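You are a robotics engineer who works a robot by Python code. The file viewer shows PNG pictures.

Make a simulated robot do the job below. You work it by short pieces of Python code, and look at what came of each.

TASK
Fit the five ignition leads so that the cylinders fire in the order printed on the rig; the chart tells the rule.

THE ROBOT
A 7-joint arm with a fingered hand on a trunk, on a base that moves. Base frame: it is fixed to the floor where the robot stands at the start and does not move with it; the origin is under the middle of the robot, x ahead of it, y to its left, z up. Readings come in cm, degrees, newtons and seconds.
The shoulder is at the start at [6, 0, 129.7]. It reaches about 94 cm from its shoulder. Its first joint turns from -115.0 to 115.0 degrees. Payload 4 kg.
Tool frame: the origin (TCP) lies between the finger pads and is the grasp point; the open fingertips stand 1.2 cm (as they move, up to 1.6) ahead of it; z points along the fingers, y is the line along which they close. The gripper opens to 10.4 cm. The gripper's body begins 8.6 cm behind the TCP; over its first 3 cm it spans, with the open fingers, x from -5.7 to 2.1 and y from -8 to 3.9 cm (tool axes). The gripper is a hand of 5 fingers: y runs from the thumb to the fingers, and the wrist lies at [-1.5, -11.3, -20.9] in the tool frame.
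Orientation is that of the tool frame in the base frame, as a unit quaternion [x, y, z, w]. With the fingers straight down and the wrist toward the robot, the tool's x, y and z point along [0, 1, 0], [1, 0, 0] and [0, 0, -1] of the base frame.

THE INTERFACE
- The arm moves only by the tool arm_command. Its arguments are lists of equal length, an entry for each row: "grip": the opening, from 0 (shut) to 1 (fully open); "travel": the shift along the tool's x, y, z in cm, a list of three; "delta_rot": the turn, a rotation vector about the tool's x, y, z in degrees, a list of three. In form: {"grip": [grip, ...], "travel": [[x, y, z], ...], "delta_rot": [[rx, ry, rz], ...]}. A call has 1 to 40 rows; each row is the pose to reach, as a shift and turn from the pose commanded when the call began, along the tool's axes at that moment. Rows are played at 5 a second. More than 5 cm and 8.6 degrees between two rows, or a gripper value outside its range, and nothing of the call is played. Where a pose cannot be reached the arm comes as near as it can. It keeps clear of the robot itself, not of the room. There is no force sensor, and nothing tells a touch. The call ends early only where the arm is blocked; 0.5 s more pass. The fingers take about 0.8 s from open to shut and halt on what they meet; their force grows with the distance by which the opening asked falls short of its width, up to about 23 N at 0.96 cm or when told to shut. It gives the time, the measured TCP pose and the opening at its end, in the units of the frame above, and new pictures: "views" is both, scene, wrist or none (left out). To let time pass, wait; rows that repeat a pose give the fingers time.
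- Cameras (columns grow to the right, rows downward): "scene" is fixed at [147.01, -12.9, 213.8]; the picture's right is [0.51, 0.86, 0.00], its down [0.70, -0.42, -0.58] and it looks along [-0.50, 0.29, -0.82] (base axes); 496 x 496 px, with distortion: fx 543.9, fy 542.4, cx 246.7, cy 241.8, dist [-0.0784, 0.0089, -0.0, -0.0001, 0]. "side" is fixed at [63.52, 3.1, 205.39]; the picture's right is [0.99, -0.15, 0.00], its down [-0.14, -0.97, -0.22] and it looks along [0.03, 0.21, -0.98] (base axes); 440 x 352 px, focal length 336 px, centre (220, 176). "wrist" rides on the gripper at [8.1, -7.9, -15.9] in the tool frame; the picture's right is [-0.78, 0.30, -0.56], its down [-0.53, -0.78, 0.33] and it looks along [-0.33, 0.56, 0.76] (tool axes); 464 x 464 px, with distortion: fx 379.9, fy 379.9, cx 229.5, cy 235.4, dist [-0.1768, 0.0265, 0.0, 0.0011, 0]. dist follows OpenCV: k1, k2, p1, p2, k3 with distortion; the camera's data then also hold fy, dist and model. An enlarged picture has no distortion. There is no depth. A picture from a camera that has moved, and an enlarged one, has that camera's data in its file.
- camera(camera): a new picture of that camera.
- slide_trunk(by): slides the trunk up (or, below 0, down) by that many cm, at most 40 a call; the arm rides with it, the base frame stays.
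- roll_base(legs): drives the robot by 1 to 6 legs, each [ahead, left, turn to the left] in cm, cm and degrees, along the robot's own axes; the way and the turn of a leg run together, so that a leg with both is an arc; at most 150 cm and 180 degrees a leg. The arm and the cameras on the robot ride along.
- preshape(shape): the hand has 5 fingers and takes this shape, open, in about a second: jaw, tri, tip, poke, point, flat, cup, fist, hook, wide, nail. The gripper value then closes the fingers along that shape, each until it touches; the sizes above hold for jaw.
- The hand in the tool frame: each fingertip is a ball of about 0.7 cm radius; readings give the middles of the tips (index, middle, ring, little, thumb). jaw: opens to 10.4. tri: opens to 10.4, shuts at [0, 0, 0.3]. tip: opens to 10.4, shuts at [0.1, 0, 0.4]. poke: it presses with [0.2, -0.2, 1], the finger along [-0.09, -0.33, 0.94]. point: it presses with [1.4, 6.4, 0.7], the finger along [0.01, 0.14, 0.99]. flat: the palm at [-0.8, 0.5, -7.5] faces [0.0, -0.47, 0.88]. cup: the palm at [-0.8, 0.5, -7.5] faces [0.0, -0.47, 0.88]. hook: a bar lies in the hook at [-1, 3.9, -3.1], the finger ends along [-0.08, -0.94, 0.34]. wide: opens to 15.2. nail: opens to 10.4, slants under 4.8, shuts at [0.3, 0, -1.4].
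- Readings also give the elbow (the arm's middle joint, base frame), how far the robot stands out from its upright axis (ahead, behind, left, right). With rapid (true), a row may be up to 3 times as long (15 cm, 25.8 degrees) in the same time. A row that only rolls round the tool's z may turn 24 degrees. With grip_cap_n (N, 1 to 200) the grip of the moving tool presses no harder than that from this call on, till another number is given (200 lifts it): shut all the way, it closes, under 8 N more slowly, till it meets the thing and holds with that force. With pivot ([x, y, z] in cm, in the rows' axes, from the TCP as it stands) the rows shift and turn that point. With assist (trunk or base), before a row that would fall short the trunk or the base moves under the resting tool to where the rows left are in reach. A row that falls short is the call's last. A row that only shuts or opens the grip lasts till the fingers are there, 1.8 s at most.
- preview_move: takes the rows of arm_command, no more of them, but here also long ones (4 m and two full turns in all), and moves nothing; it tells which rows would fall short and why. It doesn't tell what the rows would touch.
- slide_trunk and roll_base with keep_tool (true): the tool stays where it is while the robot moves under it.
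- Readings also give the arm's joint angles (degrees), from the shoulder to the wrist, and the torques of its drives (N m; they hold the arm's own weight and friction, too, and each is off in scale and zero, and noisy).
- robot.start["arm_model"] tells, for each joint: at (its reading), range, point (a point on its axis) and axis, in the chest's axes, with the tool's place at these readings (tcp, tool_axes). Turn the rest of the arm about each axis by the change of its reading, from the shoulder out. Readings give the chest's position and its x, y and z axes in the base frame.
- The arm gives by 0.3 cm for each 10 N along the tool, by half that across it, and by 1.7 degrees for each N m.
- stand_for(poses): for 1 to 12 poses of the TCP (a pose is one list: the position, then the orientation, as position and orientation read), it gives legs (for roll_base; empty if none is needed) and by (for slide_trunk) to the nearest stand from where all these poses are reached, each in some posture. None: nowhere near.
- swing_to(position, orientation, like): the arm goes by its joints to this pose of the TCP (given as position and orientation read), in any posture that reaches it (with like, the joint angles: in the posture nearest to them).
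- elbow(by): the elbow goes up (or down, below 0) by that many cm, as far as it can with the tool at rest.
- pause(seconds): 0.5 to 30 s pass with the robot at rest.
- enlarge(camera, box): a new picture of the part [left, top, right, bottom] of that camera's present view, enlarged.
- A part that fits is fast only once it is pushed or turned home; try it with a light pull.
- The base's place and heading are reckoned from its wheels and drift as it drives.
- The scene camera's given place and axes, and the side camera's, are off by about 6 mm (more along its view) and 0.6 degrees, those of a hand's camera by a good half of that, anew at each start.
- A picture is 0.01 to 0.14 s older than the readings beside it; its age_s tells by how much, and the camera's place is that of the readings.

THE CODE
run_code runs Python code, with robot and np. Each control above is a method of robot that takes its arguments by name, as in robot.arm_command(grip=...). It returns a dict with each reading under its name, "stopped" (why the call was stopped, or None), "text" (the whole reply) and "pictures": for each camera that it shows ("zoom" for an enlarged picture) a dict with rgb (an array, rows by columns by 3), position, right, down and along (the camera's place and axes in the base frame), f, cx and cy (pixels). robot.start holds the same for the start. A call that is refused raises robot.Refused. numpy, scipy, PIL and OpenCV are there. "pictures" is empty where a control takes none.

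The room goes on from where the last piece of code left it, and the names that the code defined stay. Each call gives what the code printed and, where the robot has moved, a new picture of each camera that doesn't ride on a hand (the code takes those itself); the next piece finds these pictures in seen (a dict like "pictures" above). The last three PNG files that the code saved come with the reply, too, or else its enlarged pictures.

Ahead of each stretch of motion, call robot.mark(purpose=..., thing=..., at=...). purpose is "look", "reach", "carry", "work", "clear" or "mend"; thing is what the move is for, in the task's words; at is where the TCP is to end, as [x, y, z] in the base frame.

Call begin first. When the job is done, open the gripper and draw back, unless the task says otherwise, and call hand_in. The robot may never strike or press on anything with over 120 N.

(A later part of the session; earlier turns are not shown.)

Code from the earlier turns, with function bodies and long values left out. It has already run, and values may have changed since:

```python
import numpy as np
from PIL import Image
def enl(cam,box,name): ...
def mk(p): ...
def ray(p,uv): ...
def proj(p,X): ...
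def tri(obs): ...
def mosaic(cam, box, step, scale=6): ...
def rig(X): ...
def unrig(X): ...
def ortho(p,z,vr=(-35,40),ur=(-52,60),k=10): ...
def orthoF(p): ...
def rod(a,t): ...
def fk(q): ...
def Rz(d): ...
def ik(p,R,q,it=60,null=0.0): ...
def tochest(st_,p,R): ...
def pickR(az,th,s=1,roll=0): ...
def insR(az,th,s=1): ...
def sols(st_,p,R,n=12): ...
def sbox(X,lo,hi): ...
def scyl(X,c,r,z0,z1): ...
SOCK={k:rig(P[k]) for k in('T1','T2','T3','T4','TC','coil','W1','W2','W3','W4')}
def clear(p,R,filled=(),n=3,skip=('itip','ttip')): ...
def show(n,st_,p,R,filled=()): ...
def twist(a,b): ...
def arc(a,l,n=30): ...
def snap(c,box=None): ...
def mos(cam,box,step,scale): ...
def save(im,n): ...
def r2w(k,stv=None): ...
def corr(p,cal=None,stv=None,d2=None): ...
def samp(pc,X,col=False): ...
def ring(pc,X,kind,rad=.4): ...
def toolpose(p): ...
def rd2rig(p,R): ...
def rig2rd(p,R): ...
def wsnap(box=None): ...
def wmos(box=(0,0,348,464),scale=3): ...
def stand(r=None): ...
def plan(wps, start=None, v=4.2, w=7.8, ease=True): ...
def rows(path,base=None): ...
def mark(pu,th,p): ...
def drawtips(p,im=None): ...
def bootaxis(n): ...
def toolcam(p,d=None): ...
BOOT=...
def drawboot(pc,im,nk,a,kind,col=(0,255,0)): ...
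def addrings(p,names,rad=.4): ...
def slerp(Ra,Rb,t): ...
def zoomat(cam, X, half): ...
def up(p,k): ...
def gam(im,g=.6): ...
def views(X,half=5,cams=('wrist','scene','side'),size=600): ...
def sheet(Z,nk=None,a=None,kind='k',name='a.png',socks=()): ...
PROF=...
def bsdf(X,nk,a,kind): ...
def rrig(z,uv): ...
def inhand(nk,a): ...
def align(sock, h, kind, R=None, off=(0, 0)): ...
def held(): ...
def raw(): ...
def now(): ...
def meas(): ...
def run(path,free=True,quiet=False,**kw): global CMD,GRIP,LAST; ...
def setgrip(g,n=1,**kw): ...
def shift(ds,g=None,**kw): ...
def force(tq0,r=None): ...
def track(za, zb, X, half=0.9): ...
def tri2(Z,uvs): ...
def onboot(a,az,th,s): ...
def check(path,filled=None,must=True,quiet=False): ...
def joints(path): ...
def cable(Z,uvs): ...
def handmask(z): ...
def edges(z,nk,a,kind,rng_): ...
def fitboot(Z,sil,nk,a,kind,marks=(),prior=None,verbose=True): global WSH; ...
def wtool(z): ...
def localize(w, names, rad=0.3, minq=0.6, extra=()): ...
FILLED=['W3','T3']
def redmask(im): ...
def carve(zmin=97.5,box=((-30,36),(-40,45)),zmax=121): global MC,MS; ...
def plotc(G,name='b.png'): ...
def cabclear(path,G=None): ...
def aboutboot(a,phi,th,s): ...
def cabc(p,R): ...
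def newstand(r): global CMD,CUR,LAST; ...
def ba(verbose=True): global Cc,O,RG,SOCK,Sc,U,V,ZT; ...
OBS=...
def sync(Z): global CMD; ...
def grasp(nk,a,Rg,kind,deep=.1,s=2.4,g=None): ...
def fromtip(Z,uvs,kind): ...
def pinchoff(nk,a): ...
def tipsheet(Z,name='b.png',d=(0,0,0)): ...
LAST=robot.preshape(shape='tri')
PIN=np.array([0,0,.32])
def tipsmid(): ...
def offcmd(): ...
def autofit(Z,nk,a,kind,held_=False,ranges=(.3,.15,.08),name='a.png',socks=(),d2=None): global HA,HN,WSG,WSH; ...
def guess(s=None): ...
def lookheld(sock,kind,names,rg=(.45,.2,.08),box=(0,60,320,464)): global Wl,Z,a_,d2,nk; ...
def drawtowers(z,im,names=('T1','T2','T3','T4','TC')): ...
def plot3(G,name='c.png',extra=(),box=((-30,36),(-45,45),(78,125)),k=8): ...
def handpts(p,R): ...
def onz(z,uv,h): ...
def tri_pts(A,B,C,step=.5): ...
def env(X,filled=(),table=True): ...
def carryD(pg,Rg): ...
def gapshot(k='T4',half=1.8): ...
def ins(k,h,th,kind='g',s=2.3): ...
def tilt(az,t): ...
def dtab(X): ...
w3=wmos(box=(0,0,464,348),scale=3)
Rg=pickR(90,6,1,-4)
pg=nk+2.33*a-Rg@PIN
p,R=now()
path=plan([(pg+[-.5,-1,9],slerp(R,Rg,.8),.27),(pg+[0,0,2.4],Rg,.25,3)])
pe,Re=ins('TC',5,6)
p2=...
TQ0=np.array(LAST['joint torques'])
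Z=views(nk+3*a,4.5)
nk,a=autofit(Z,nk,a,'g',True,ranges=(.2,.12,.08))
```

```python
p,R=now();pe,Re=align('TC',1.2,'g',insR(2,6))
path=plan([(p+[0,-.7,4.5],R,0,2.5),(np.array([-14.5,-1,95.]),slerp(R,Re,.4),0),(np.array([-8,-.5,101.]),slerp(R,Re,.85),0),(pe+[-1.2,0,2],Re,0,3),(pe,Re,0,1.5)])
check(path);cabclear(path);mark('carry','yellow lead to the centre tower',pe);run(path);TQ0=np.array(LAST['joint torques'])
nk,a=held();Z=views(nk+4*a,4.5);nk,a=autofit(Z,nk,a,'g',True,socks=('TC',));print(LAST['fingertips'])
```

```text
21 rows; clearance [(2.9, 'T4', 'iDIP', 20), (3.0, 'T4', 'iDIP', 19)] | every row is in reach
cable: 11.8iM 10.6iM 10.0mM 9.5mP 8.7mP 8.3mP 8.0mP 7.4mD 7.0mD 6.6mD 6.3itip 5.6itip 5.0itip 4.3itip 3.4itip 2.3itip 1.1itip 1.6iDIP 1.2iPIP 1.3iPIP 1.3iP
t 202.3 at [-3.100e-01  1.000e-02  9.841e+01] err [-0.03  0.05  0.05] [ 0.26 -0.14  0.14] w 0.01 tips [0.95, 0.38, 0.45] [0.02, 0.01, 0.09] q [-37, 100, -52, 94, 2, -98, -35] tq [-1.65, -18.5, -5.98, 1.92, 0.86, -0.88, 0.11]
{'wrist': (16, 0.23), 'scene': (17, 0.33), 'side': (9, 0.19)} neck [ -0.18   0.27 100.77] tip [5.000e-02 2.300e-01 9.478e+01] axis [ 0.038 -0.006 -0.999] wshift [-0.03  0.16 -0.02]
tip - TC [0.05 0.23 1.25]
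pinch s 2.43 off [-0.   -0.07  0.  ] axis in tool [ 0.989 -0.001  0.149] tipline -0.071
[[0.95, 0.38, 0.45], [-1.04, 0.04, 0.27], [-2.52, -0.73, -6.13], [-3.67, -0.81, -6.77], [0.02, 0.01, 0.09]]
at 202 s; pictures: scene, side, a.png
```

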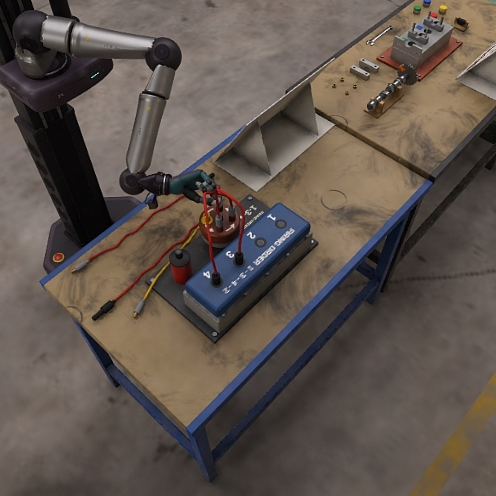

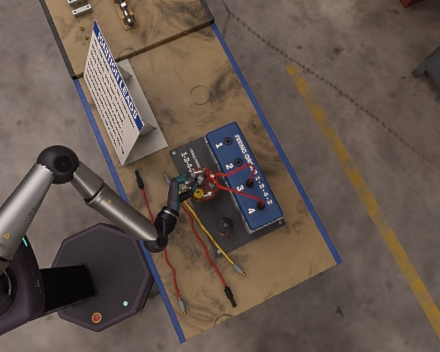

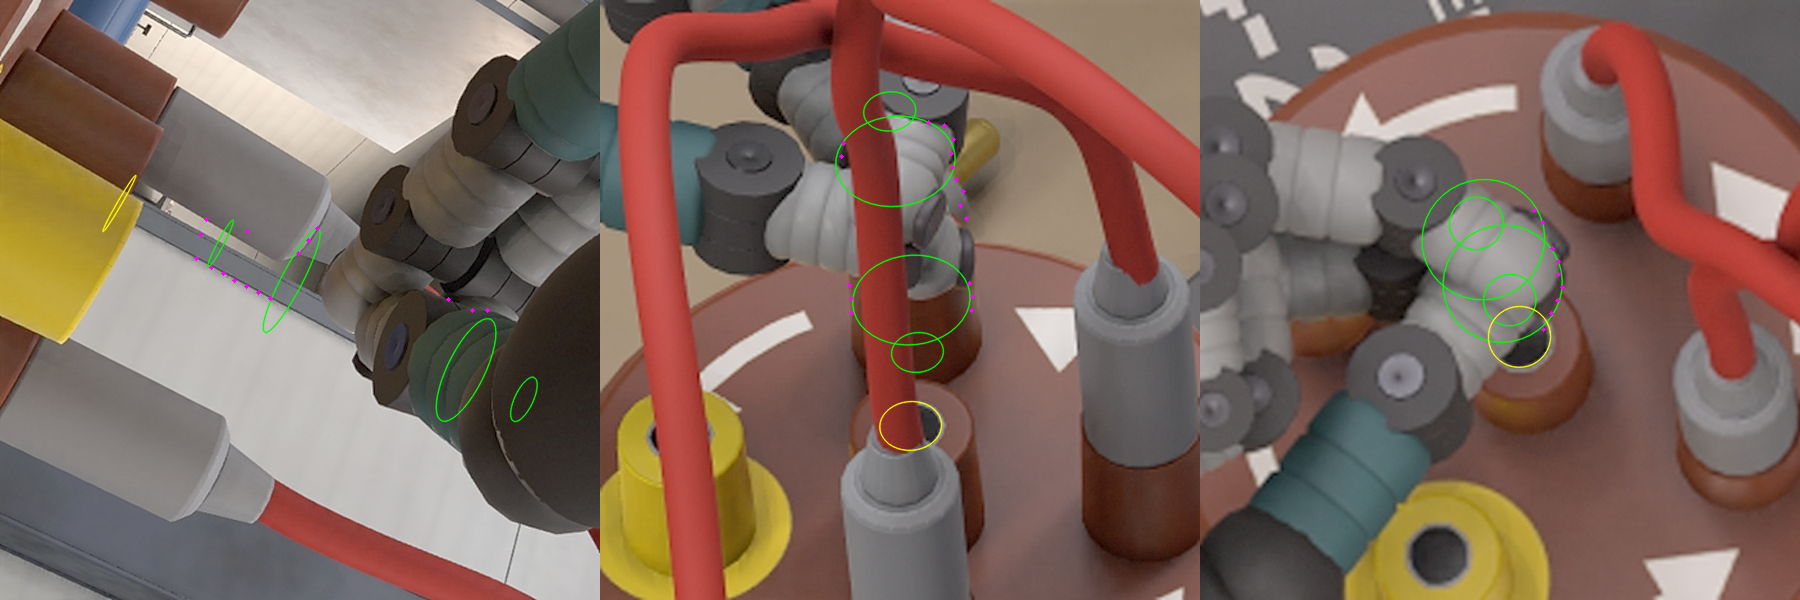

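```python
Zc=views(np.array([-8,-12,82.]),28,cams=('scene','side'),size=950);sheet(Zc,name='a.png')
Zd=views(np.array([-10,3,82.]),9,cams=('scene','side'),size=800);sheet(Zd,name='b.png')
save(gam(wsnap()['rgb']),'c.png')
```

```text
at 202 s; pictures: a.png, b.png, c.png
```

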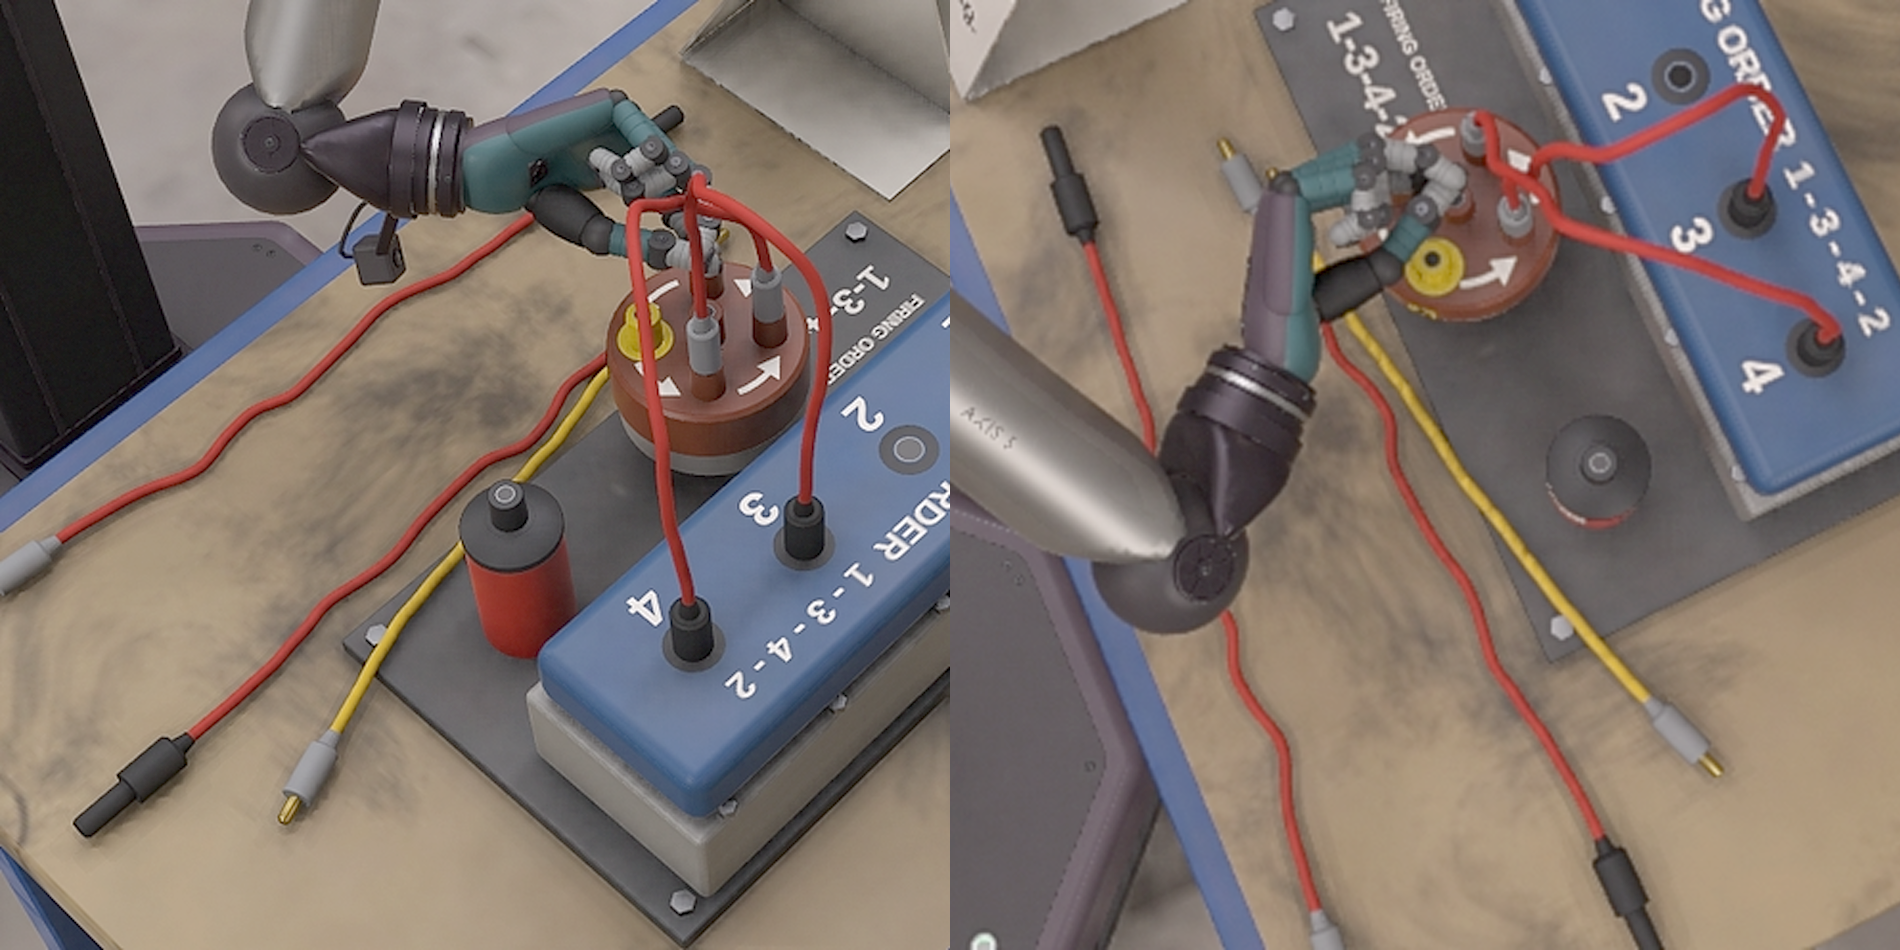

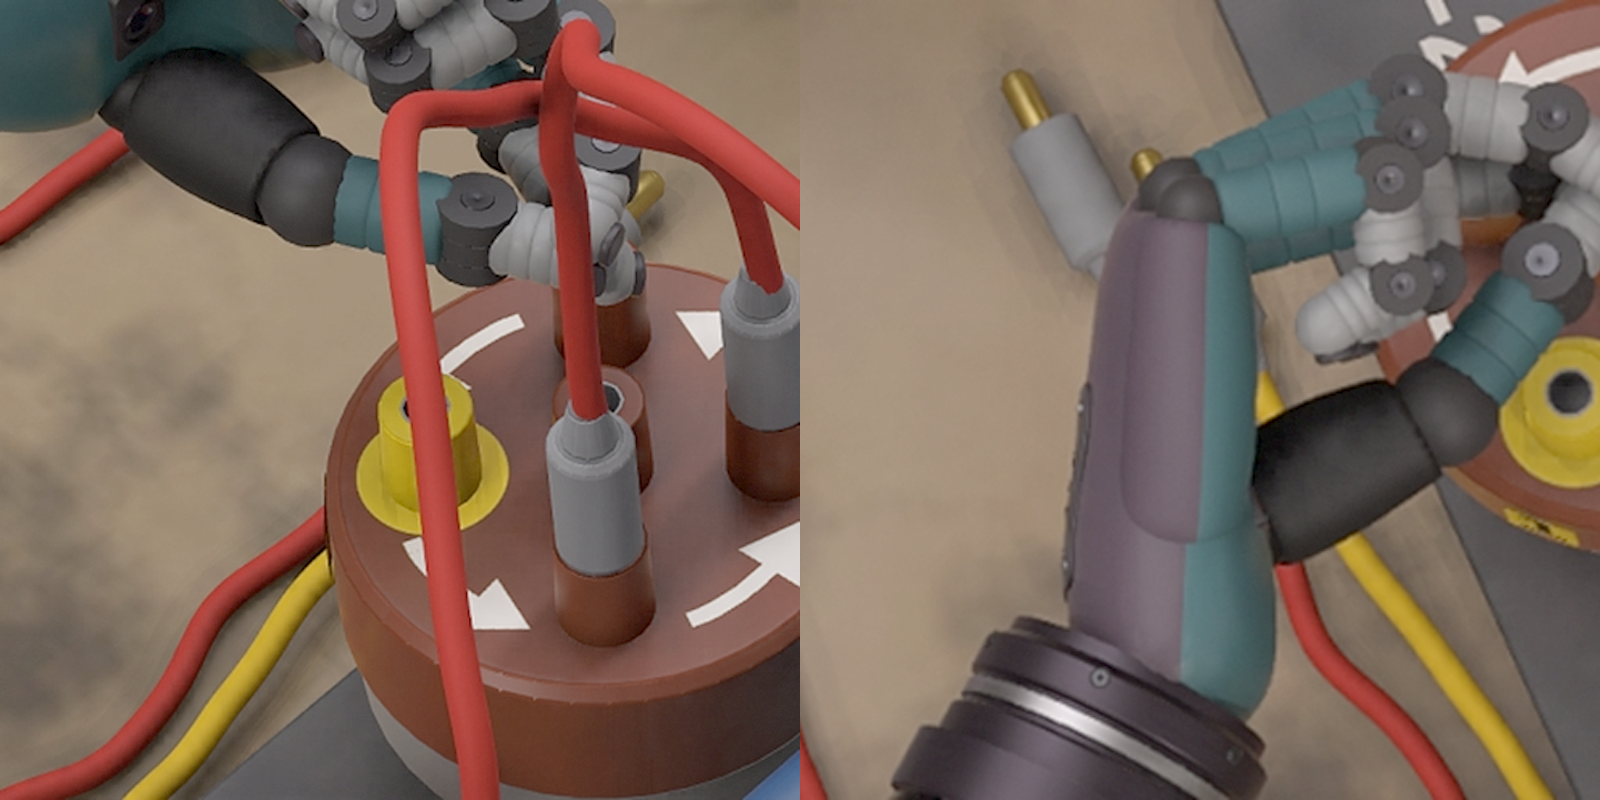

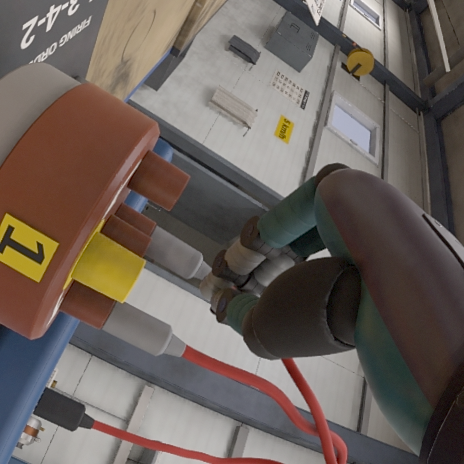

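```python
nk,e=tri2(Zc,{'scene':(334,732),'side':(698,703)});tp,e2=tri2(Zc,{'scene':(284,821),'side':(771,774)});print(nk,e,tp,e2)
a=(tp-nk)/np.linalg.norm(tp-nk);Z=views(nk+3*a,5,cams=('scene','side'),size=700);nk,a=autofit(Z,nk,a,'g')
Y2=(nk.copy(),a.copy())
print('Y1 tip',onz(Zd['side'],(345,150),80.85),'Bg tip',onz(Zd['side'],(213,70),80.85),'Y1 neck',onz(Zd['side'],(468,375),80.85),'Bg neck',onz(Zd['side'],(305,275),80.85))
for n in ['Bk','Ak','Ag']:
    n_,a_,_=bootaxis(n);kd='k' if n[1]=='k' else 'g';Z=views(n_+3*a_,5,cams=('scene','side'));print(n);autofit(Z,n_,a_,kd,name='b.png')
Z=views(SOCK['coil']+[0,0,-2],5,cams=('scene','side'),size=700);sheet(Z,name='c.png')
```

```text
[ -1.70340385 -29.28601567  81.22854682] [0.09, 0.09] [  0.37365157 -34.73004785  80.93695133] [0.03, 0.03]
{'scene': (58, 0.07), 'side': (56, 0.17)} neck [ -1.66 -29.24  81.07] tip [  0.39 -34.87  80.78] axis [ 0.341 -0.939 -0.048] wshift [0. 0. 0.]
Y1 tip [-8.89689505  9.21672184 80.85      ] Bg tip [-10.9271445   12.28153774  80.85      ] Y1 neck [-8.43827871  3.13016963 80.85      ] Bg neck [-10.91115818   6.88534467  80.85      ]
Bk
{'scene': (69, 0.07), 'side': (78, 0.08)} neck [ -7.44 -34.95  81.15] tip [ -7.38 -42.6   81.16] axis [ 0.008 -1.     0.001] wshift [0. 0. 0.]
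Ak
{'scene': (21, 0.24), 'side': (77, 0.14)} neck [-20.9    9.56  80.92] tip [-20.32  17.18  81.07] axis [0.076 0.997 0.02 ] wshift [0. 0. 0.]
Ag
{'scene': (59, 0.08), 'side': (69, 0.23)} neck [-23.74 -31.76  80.94] tip [-24.15 -37.74  80.94] axis [-0.068 -0.998 -0.   ] wshift [0. 0. 0.]
at 202 s; pictures: a.png, b.png, c.png
```

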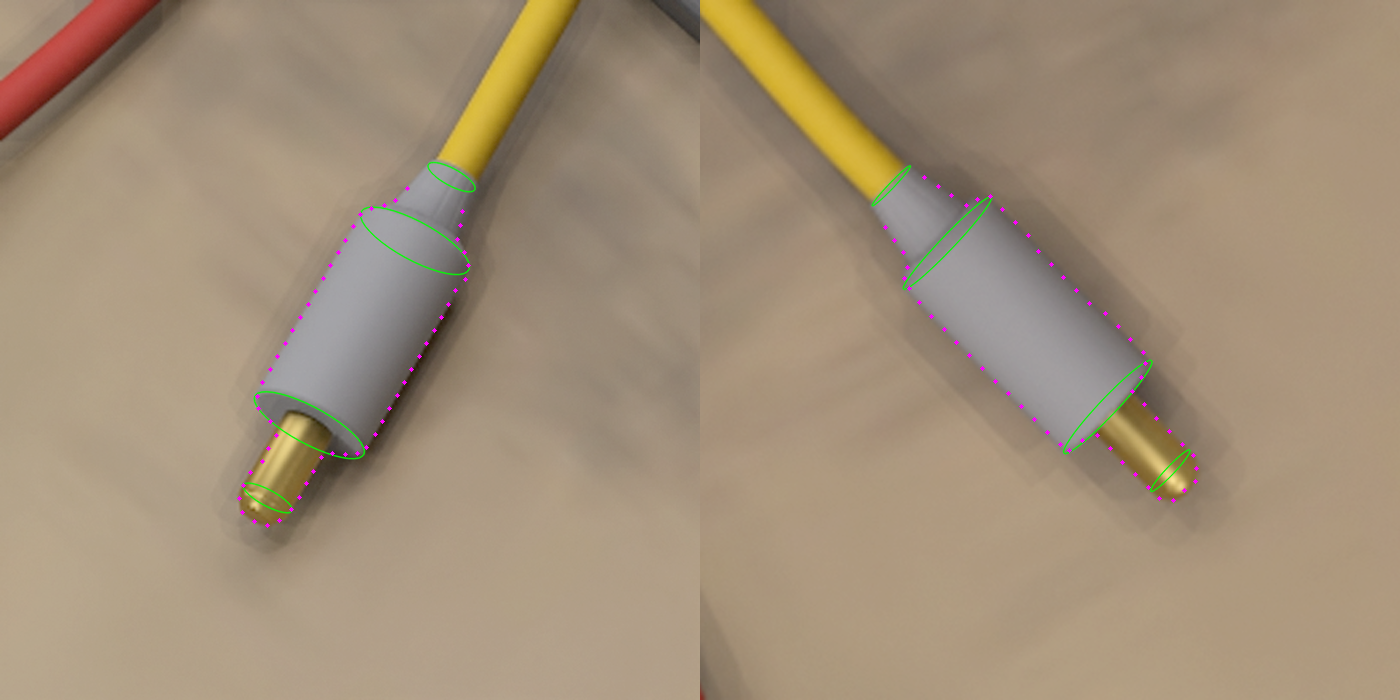

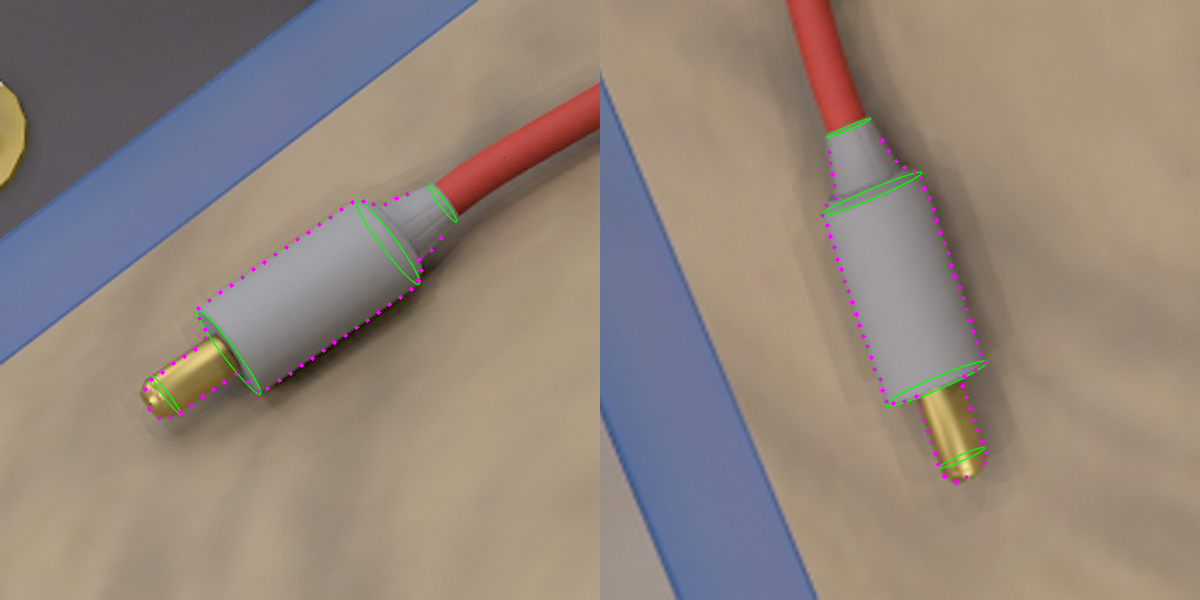

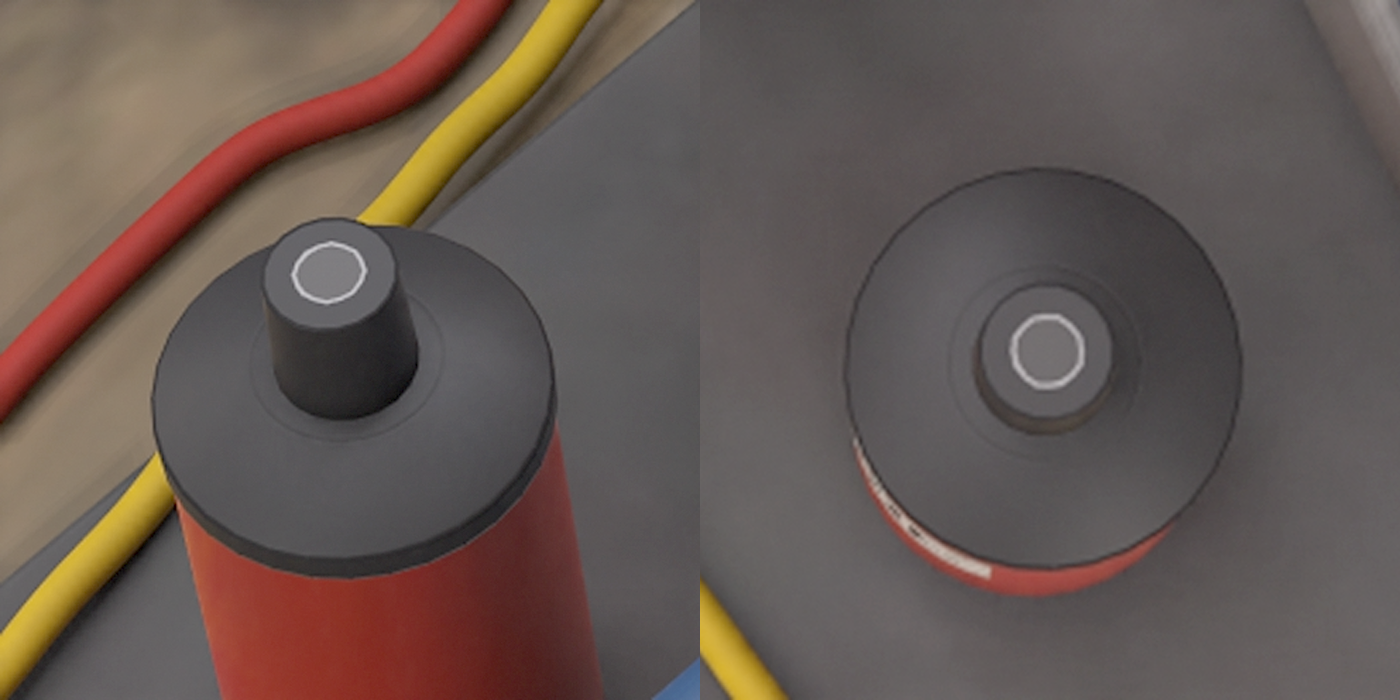

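```python
nk,a=Y2;az=np.degrees(np.arctan2(a[1],a[0]))
Rg=pickR(az,0,-1,4);print(Rg.round(3))
TIPS=np.array([[.76,1.95,.41],[-.95,2.05,.42],[.04,-2.06,.3],[.76,1.18,.39],[-.94,1.28,.42],[-.04,-1.43,.18]]);print((TIPS@Rg.T)[:,2].round(2))
pg=nk+2.6*a-Rg@[-.08,0,.32];pg[2]=81.1;print(pg)
p,R=now()
path=plan([(p+[-5,0,1.5],slerp(R,Rg,.08),.1),(np.array([-11,-8,101.]),slerp(R,Rg,.45),.25),(np.array([-8,-22,98.]),slerp(R,Rg,.85),.25),(pg+[-1,1,8],Rg,.25),(pg+[0,0,2.4],Rg,.25,3)])
Re=insR(80,3,-1);pe=SOCK['coil']+[0,0,4.35-2.6]-Re@PIN
print(clear(pe,Re,FILLED,4))
p2=plan([(pg+[0,0,4],Rg,0,2.5),(np.array([-2,-30,92.]),slerp(Rg,Re,.35),0),(np.array([-1,-24,99.5]),slerp(Rg,Re,.75),0),(pe+[-.2,-1,4.3],Re,0),(pe+[0,0,2.9],Re,0,2)],start=(pg,Rg))
J=joints(path+[(pg,Rg,0)]+p2+[(pe,Re,0)]);print(J.round().astype(int)[::2],J[-1].round());print(len(path),len(p2))
check(path,must=False);cabclear(path)
```

```text
[[-0.341  0.938  0.066]
 [ 0.94   0.34   0.024]
 [-0.     0.07  -0.998]]
[-0.27 -0.28 -0.44 -0.31 -0.33 -0.28]
[ -0.81913588 -31.61383393  81.1       ]
[(0.9, 'coilb', 'rD'), (1.7, 'coil', 'mD'), (4.3, 'cover', 'mP'), (5.8, 'head', 'lP')]
[[-39  98 -50  99   2 -99 -33   0]
 [-42  91 -46 112   1 -98 -25   0]
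 [-40  85 -46 119  -5 -95 -15   0]
 [-35  80 -48 121 -14 -90  -3   0]
 [-28  77 -51 118 -25 -83  11   0]
 [-19  76 -53 110 -38 -76  27   0]
 [ -9  78 -53  96 -50 -70  45   0]
 [  1  86 -52  76 -56 -64  60   0]
 [  7  95 -51  60 -58 -60  68   0]
 [  9  98 -50  56 -57 -58  69   0]
 [ 10 100 -50  54 -57 -57  69   0]
 [ 10  95 -50  57 -60 -63  74   0]
 [ 15  93 -48  55 -64 -72  85   0]
 [ 19  93 -45  52 -65 -79  95   0]
 [ 22  91 -41  51 -65 -85 105   0]
 [ 22  90 -36  53 -63 -89 114   0]
 [ 22  92 -30  54 -60 -91 120   0]
 [ 20  94 -23  56 -55 -91 125   0]
 [ 20  95 -23  54 -55 -90 125   0]] [ 21. 100. -22.  49. -54. -89. 125.   0.]
19 17
19 rows; clearance [(4.0, 'T2', 'iDIP', 0), (4.2, 'table', 'tIP', 18)] | every row is in reach
cable: 1.1iDIP 0.5itip 1.7itip 3.3itip 5.1itip 6.9itip 8.5itip 9.9iDIP 11.1mD 11.6mP 12.5iDIP 13.6iPIP 15.3iPIP 17.3iPIP 17.8iP 18.2iP 18.8iP 19.1iM 19.3iM
at 202 s; pictures: scene, side
```

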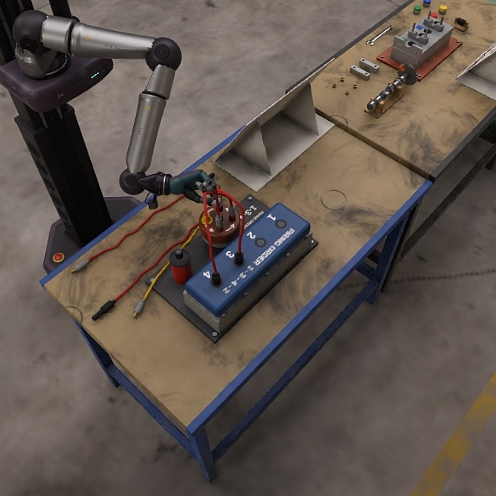

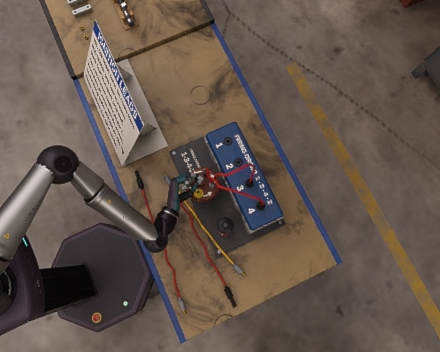

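```python
Rg=pickR(az,0,-1,3);pg=nk+2.6*a-Rg@[-.08,0,.32];pg[2]=81.1
path=plan([(p+[-5,0,1.5],slerp(R,Rg,.08),.1),(np.array([-11,-8,101.]),slerp(R,Rg,.45),.25),(np.array([-8,-22,98.]),slerp(R,Rg,.85),.25),(pg+[-1,1,8],Rg,.25),(pg+[0,0,2.2],Rg,.24,3)])
check(path);mark('mend','yellow lead that slipped: its free boot',pg);run(path);TQ0=np.array(LAST['joint torques'])
Z=views(nk+3*a,4.5);nk2,a2=autofit(Z,nk,a,'g',ranges=(.3,.2,.12,.08));tipsheet(Z)
```

```text
19 rows; clearance [(4.0, 'T2', 'iDIP', 0), (4.0, 'table', 'tIP', 18)] | every row is in reach
t 206.7 at [ -0.77 -31.68  83.19] err [ 0.04 -0.07 -0.11] [0.   0.19 0.05] w 2.57 tips [0.85, 1.93, 0.39] [0.01, -2.06, 0.35] q [9, 98, -50, 55, -58, -57, 70] tq [-1.03, -22.37, -4.59, -1.81, 0.71, -0.18, 0.03]
{'wrist': (35, 0.12), 'scene': (18, 0.09), 'side': (11, 0.07)} neck [ -1.67 -29.25  81.11] tip [  0.38 -34.88  80.81] axis [ 0.341 -0.939 -0.05 ] wshift [-0.02 -0.04  0.03]
at 207 s; pictures: scene, side, a.png, b.png
```

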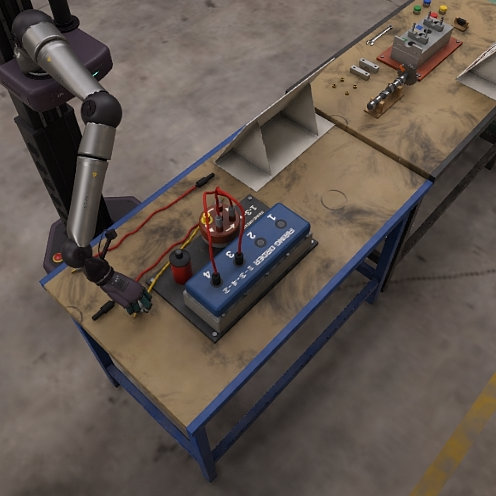

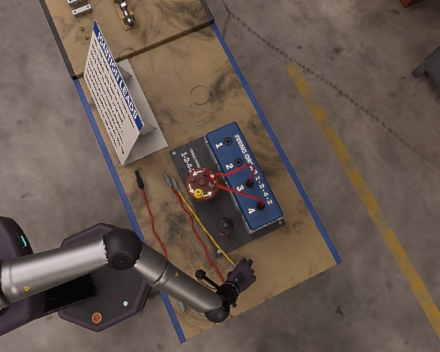

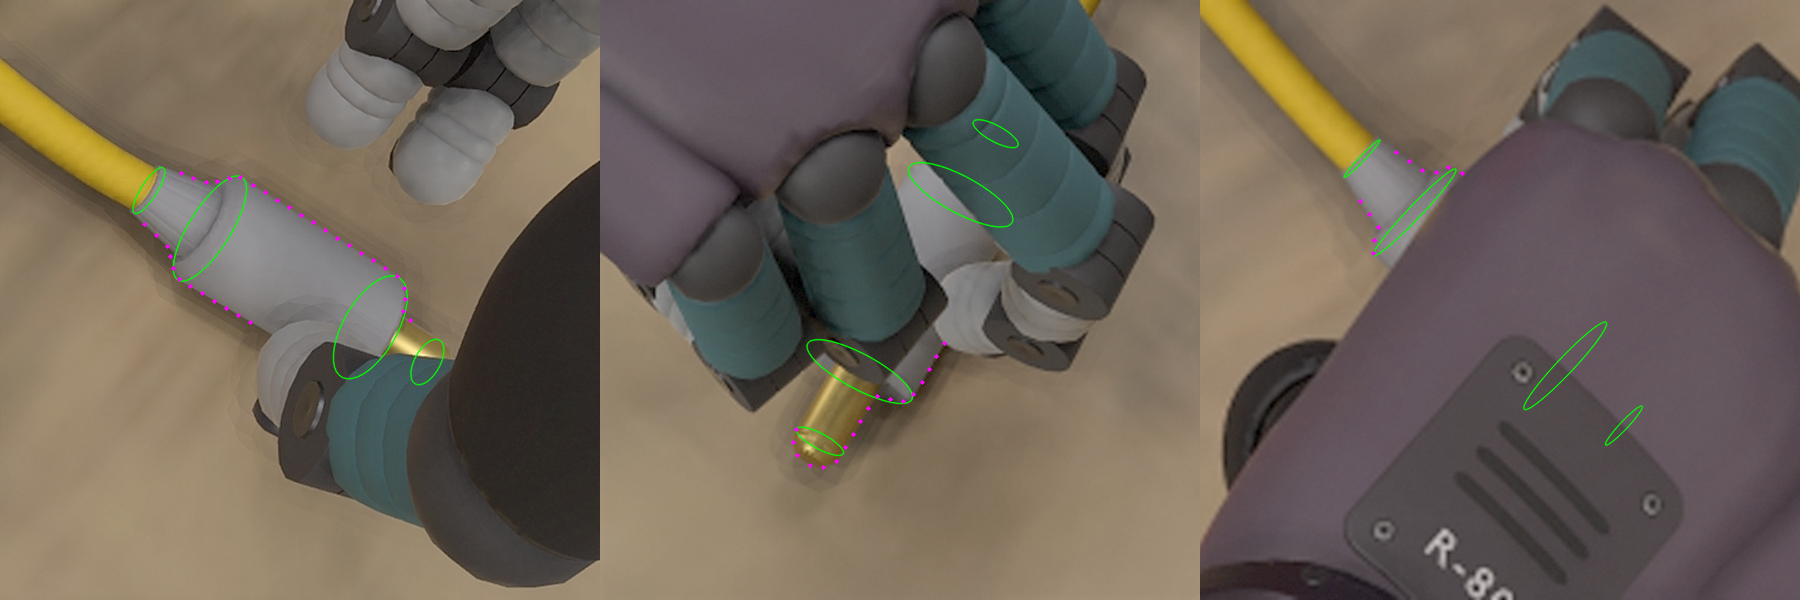

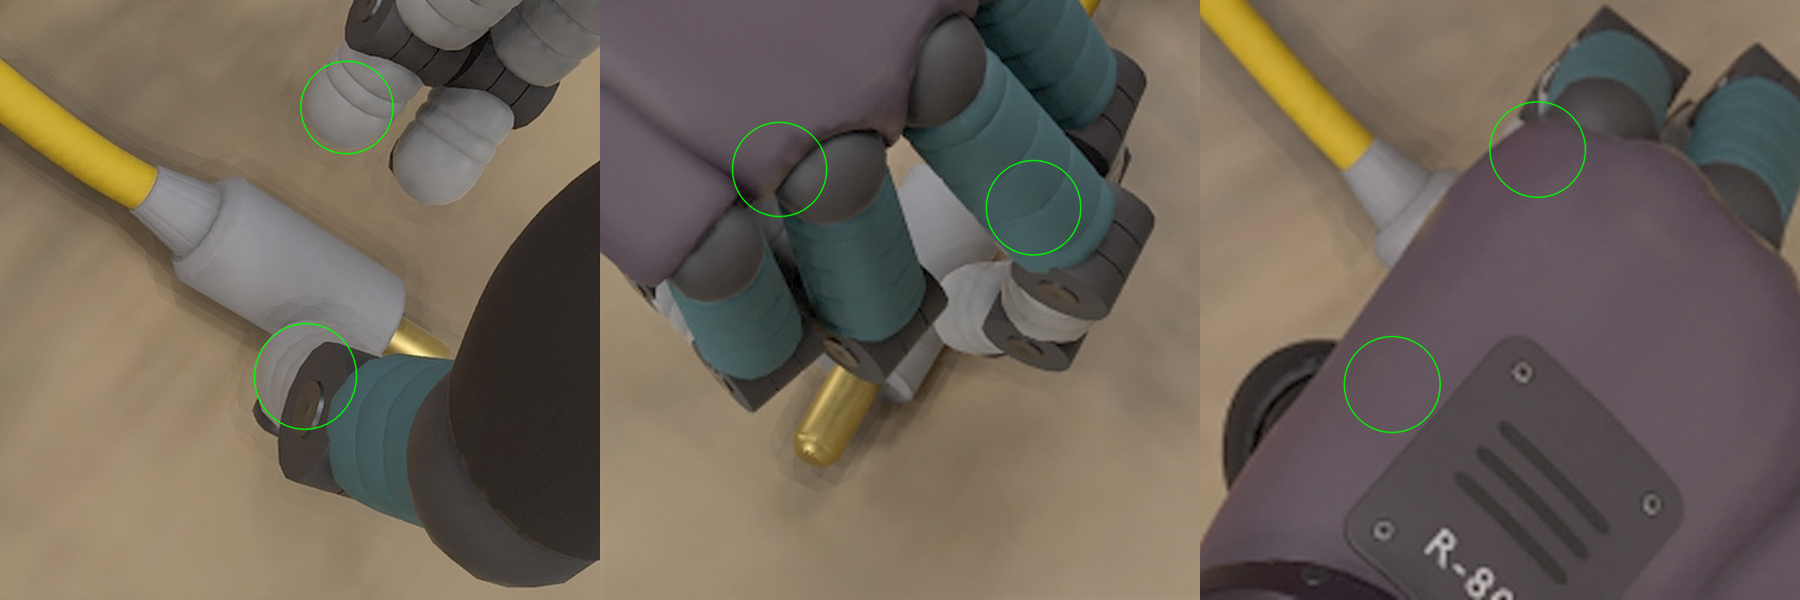

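```python
pg[2]=81.03
run([(pg+[0,0,1.1],Rg,.24),(pg+[0,0,.35],Rg,.24),(pg,Rg,.24)],free=False);print(force(TQ0),LAST['fingertips'])
```

```text
t 207.7 at [ -0.69 -31.62  81.27] err [ 0.12 -0.01  0.24] [-0.03  0.12  0.12] w 2.65 tips [0.85, 1.93, 0.39] [0.01, -2.06, 0.35] q [10, 101, -50, 52, -58, -56, 70] tq [-1.05, -19.78, -3.9, -1.16, 0.28, 0.12, 0.07]
[-0.2 -0.   4.5] [[0.85, 1.93, 0.39], [-0.9, 1.94, 0.38], [-2.51, -0.74, -5.46], [-3.55, -0.81, -6.23], [0.01, -2.06, 0.35]]
at 208 s; pictures: scene, side
```

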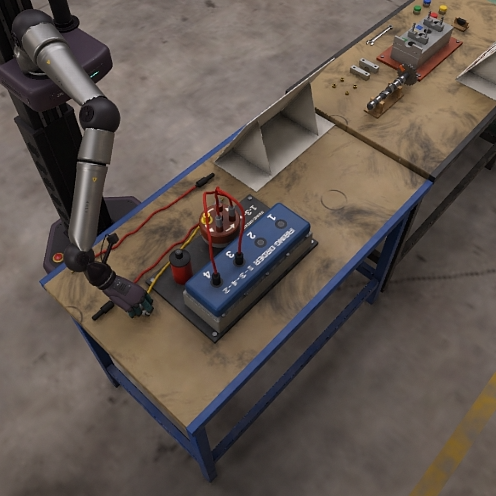

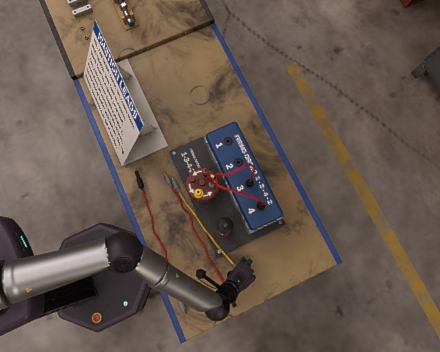

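```python
setgrip(0);print(force(TQ0),LAST['fingertips'])
p,R=now();mark('carry','yellow lead to the coil',pe)
run([(p+[0,0,.8],R,0),(p+[0,.1,2],R,0),(p+[-.1,.2,2.8],R,0)],free=False);print(LAST['fingertips'])
nk=nk+[-.1,.2,2.6];Z=views(nk+3*a,4.5);nk,a=autofit(Z,nk,a,'g',True,ranges=(.3,.2,.12,.08))
```

```text
t 209.0 at [ -0.77 -31.71  81.25] err [ 0.05 -0.1   0.22] [-0.    0.46 -0.04] w 0.78 tips [0.77, 0.98, 0.45] [0.04, -1.56, 0.32] q [10, 101, -50, 52, -58, -56, 70] tq [-2.25, -19.72, -2.9, -1.85, 0.62, -0.04, -0.02]
[-2.8 -1.1  6.6] [[0.77, 0.98, 0.45], [-0.77, 0.93, 0.38], [-2.52, -0.79, -5.72], [-3.62, -0.75, -6.49], [0.04, -1.56, 0.32]]
t 210.2 at [ -0.88 -31.36  83.73] err [ 0.04  0.05 -0.1 ] [0.05 0.06 0.04] w 0.72 tips [0.71, 1.12, 0.44] [0.04, -1.56, 0.32] q [8, 97, -51, 57, -58, -58, 70] tq [-1.63, -23.55, -5.2, -1.15, 0.55, -0.36, 0.05]
[[0.71, 1.12, 0.44], [-1.15, 0.93, 0.32], [-2.54, -0.52, -6.48], [-3.69, -0.66, -7.02], [0.04, -1.56, 0.32]]
{'wrist': (22, 0.1), 'side': (8, 0.05)} neck [ -1.84 -29.    83.48] tip [-2.000e-02 -3.472e+01  8.328e+01] axis [ 0.302 -0.953 -0.034] wshift [ 0.01 -0.04  0.  ]
pinch s 2.67 off [ 0. -0.  0.] axis in tool [-0.999 -0.043  0.03 ] tipline 0.058
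at 210 s; pictures: scene, side, a.png
```

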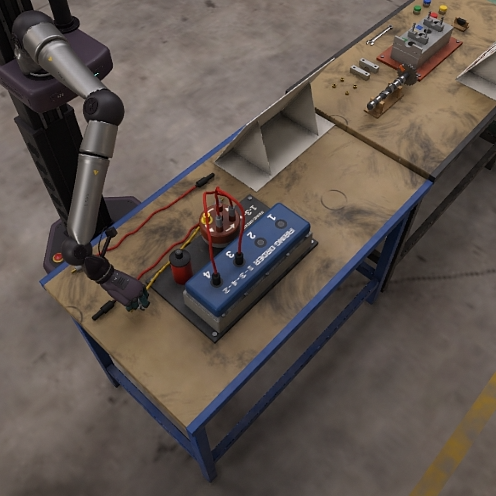

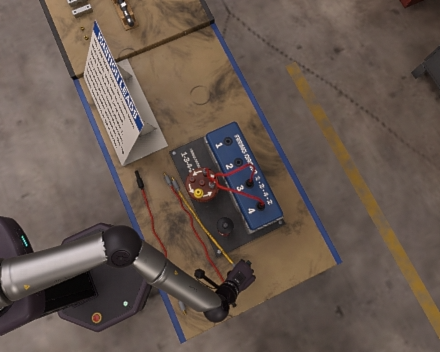

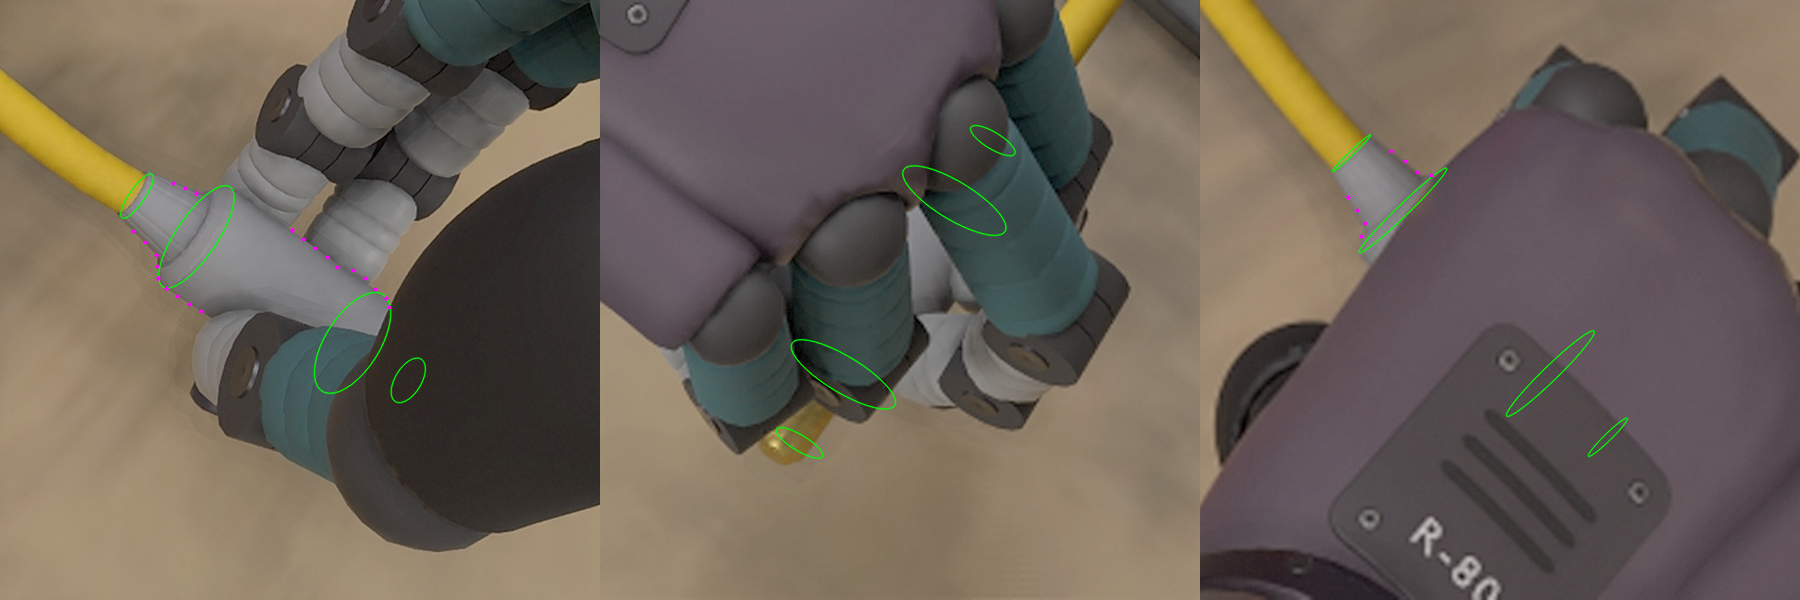

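```python
HB=[150,215,330,395]
def handshot():return gam(np.array(Image.fromarray(wsnap(HB)['rgb']).resize((600,600))))
print(proj(corr(wsnap()),unrig(now()[0])))
h0=handshot()
p,R=now();pe,Re=align('coil',1.2,'g',insR(82,3,-1))
path=plan([(np.array([-2,-30.5,90.]),slerp(R,Re,.25),0,3.5),(np.array([-1.8,-27,97.]),slerp(R,Re,.6),0)]);check(path);run(path)
print(LAST['fingertips']);save(np.hstack([h0,handshot()]),'b.png')
nk,a=held();Z=views(nk+3*a,4.5);nk,a=autofit(Z,nk,a,'g',True,ranges=(.3,.2,.12,.08))
```

```text
[[225.81070415 302.44569979]]
9 rows; clearance [(5.6, 'table', 'tIP', 0), (7.6, 'table', 'tIP', 1)] | every row is in reach
t 213.2 at [ -1.59 -26.94  96.93] err [ 0.21  0.06 -0.07] [-0.02 -0.03  0.01] w 0.69 tips [0.59, 0.97, 0.38] [0.04, -1.56, 0.32] q [23, 92, -39, 50, -65, -88, 108] tq [-1.7, -24.61, -2.38, -2.88, 0.96, -0.75, 0.01]
[[0.59, 0.97, 0.38], [-0.89, 0.91, 0.4], [-2.43, -0.37, -6.54], [-3.69, -0.46, -7.01], [0.04, -1.56, 0.32]]
{'wrist': (23, 0.12), 'scene': (11, 0.12), 'side': (23, 0.05)} neck [ -2.14 -25.06  98.76] tip [ -1.58 -28.83  94.12] axis [ 0.094 -0.628 -0.772] wshift [-0.06 -0.01 -0.01]
pinch s 2.68 off [ 0.01 -0.06 -0.16] axis in tool [-0.998 -0.046 -0.041] tipline 0.029
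at 213 s; pictures: scene, side, b.png, a.png
```

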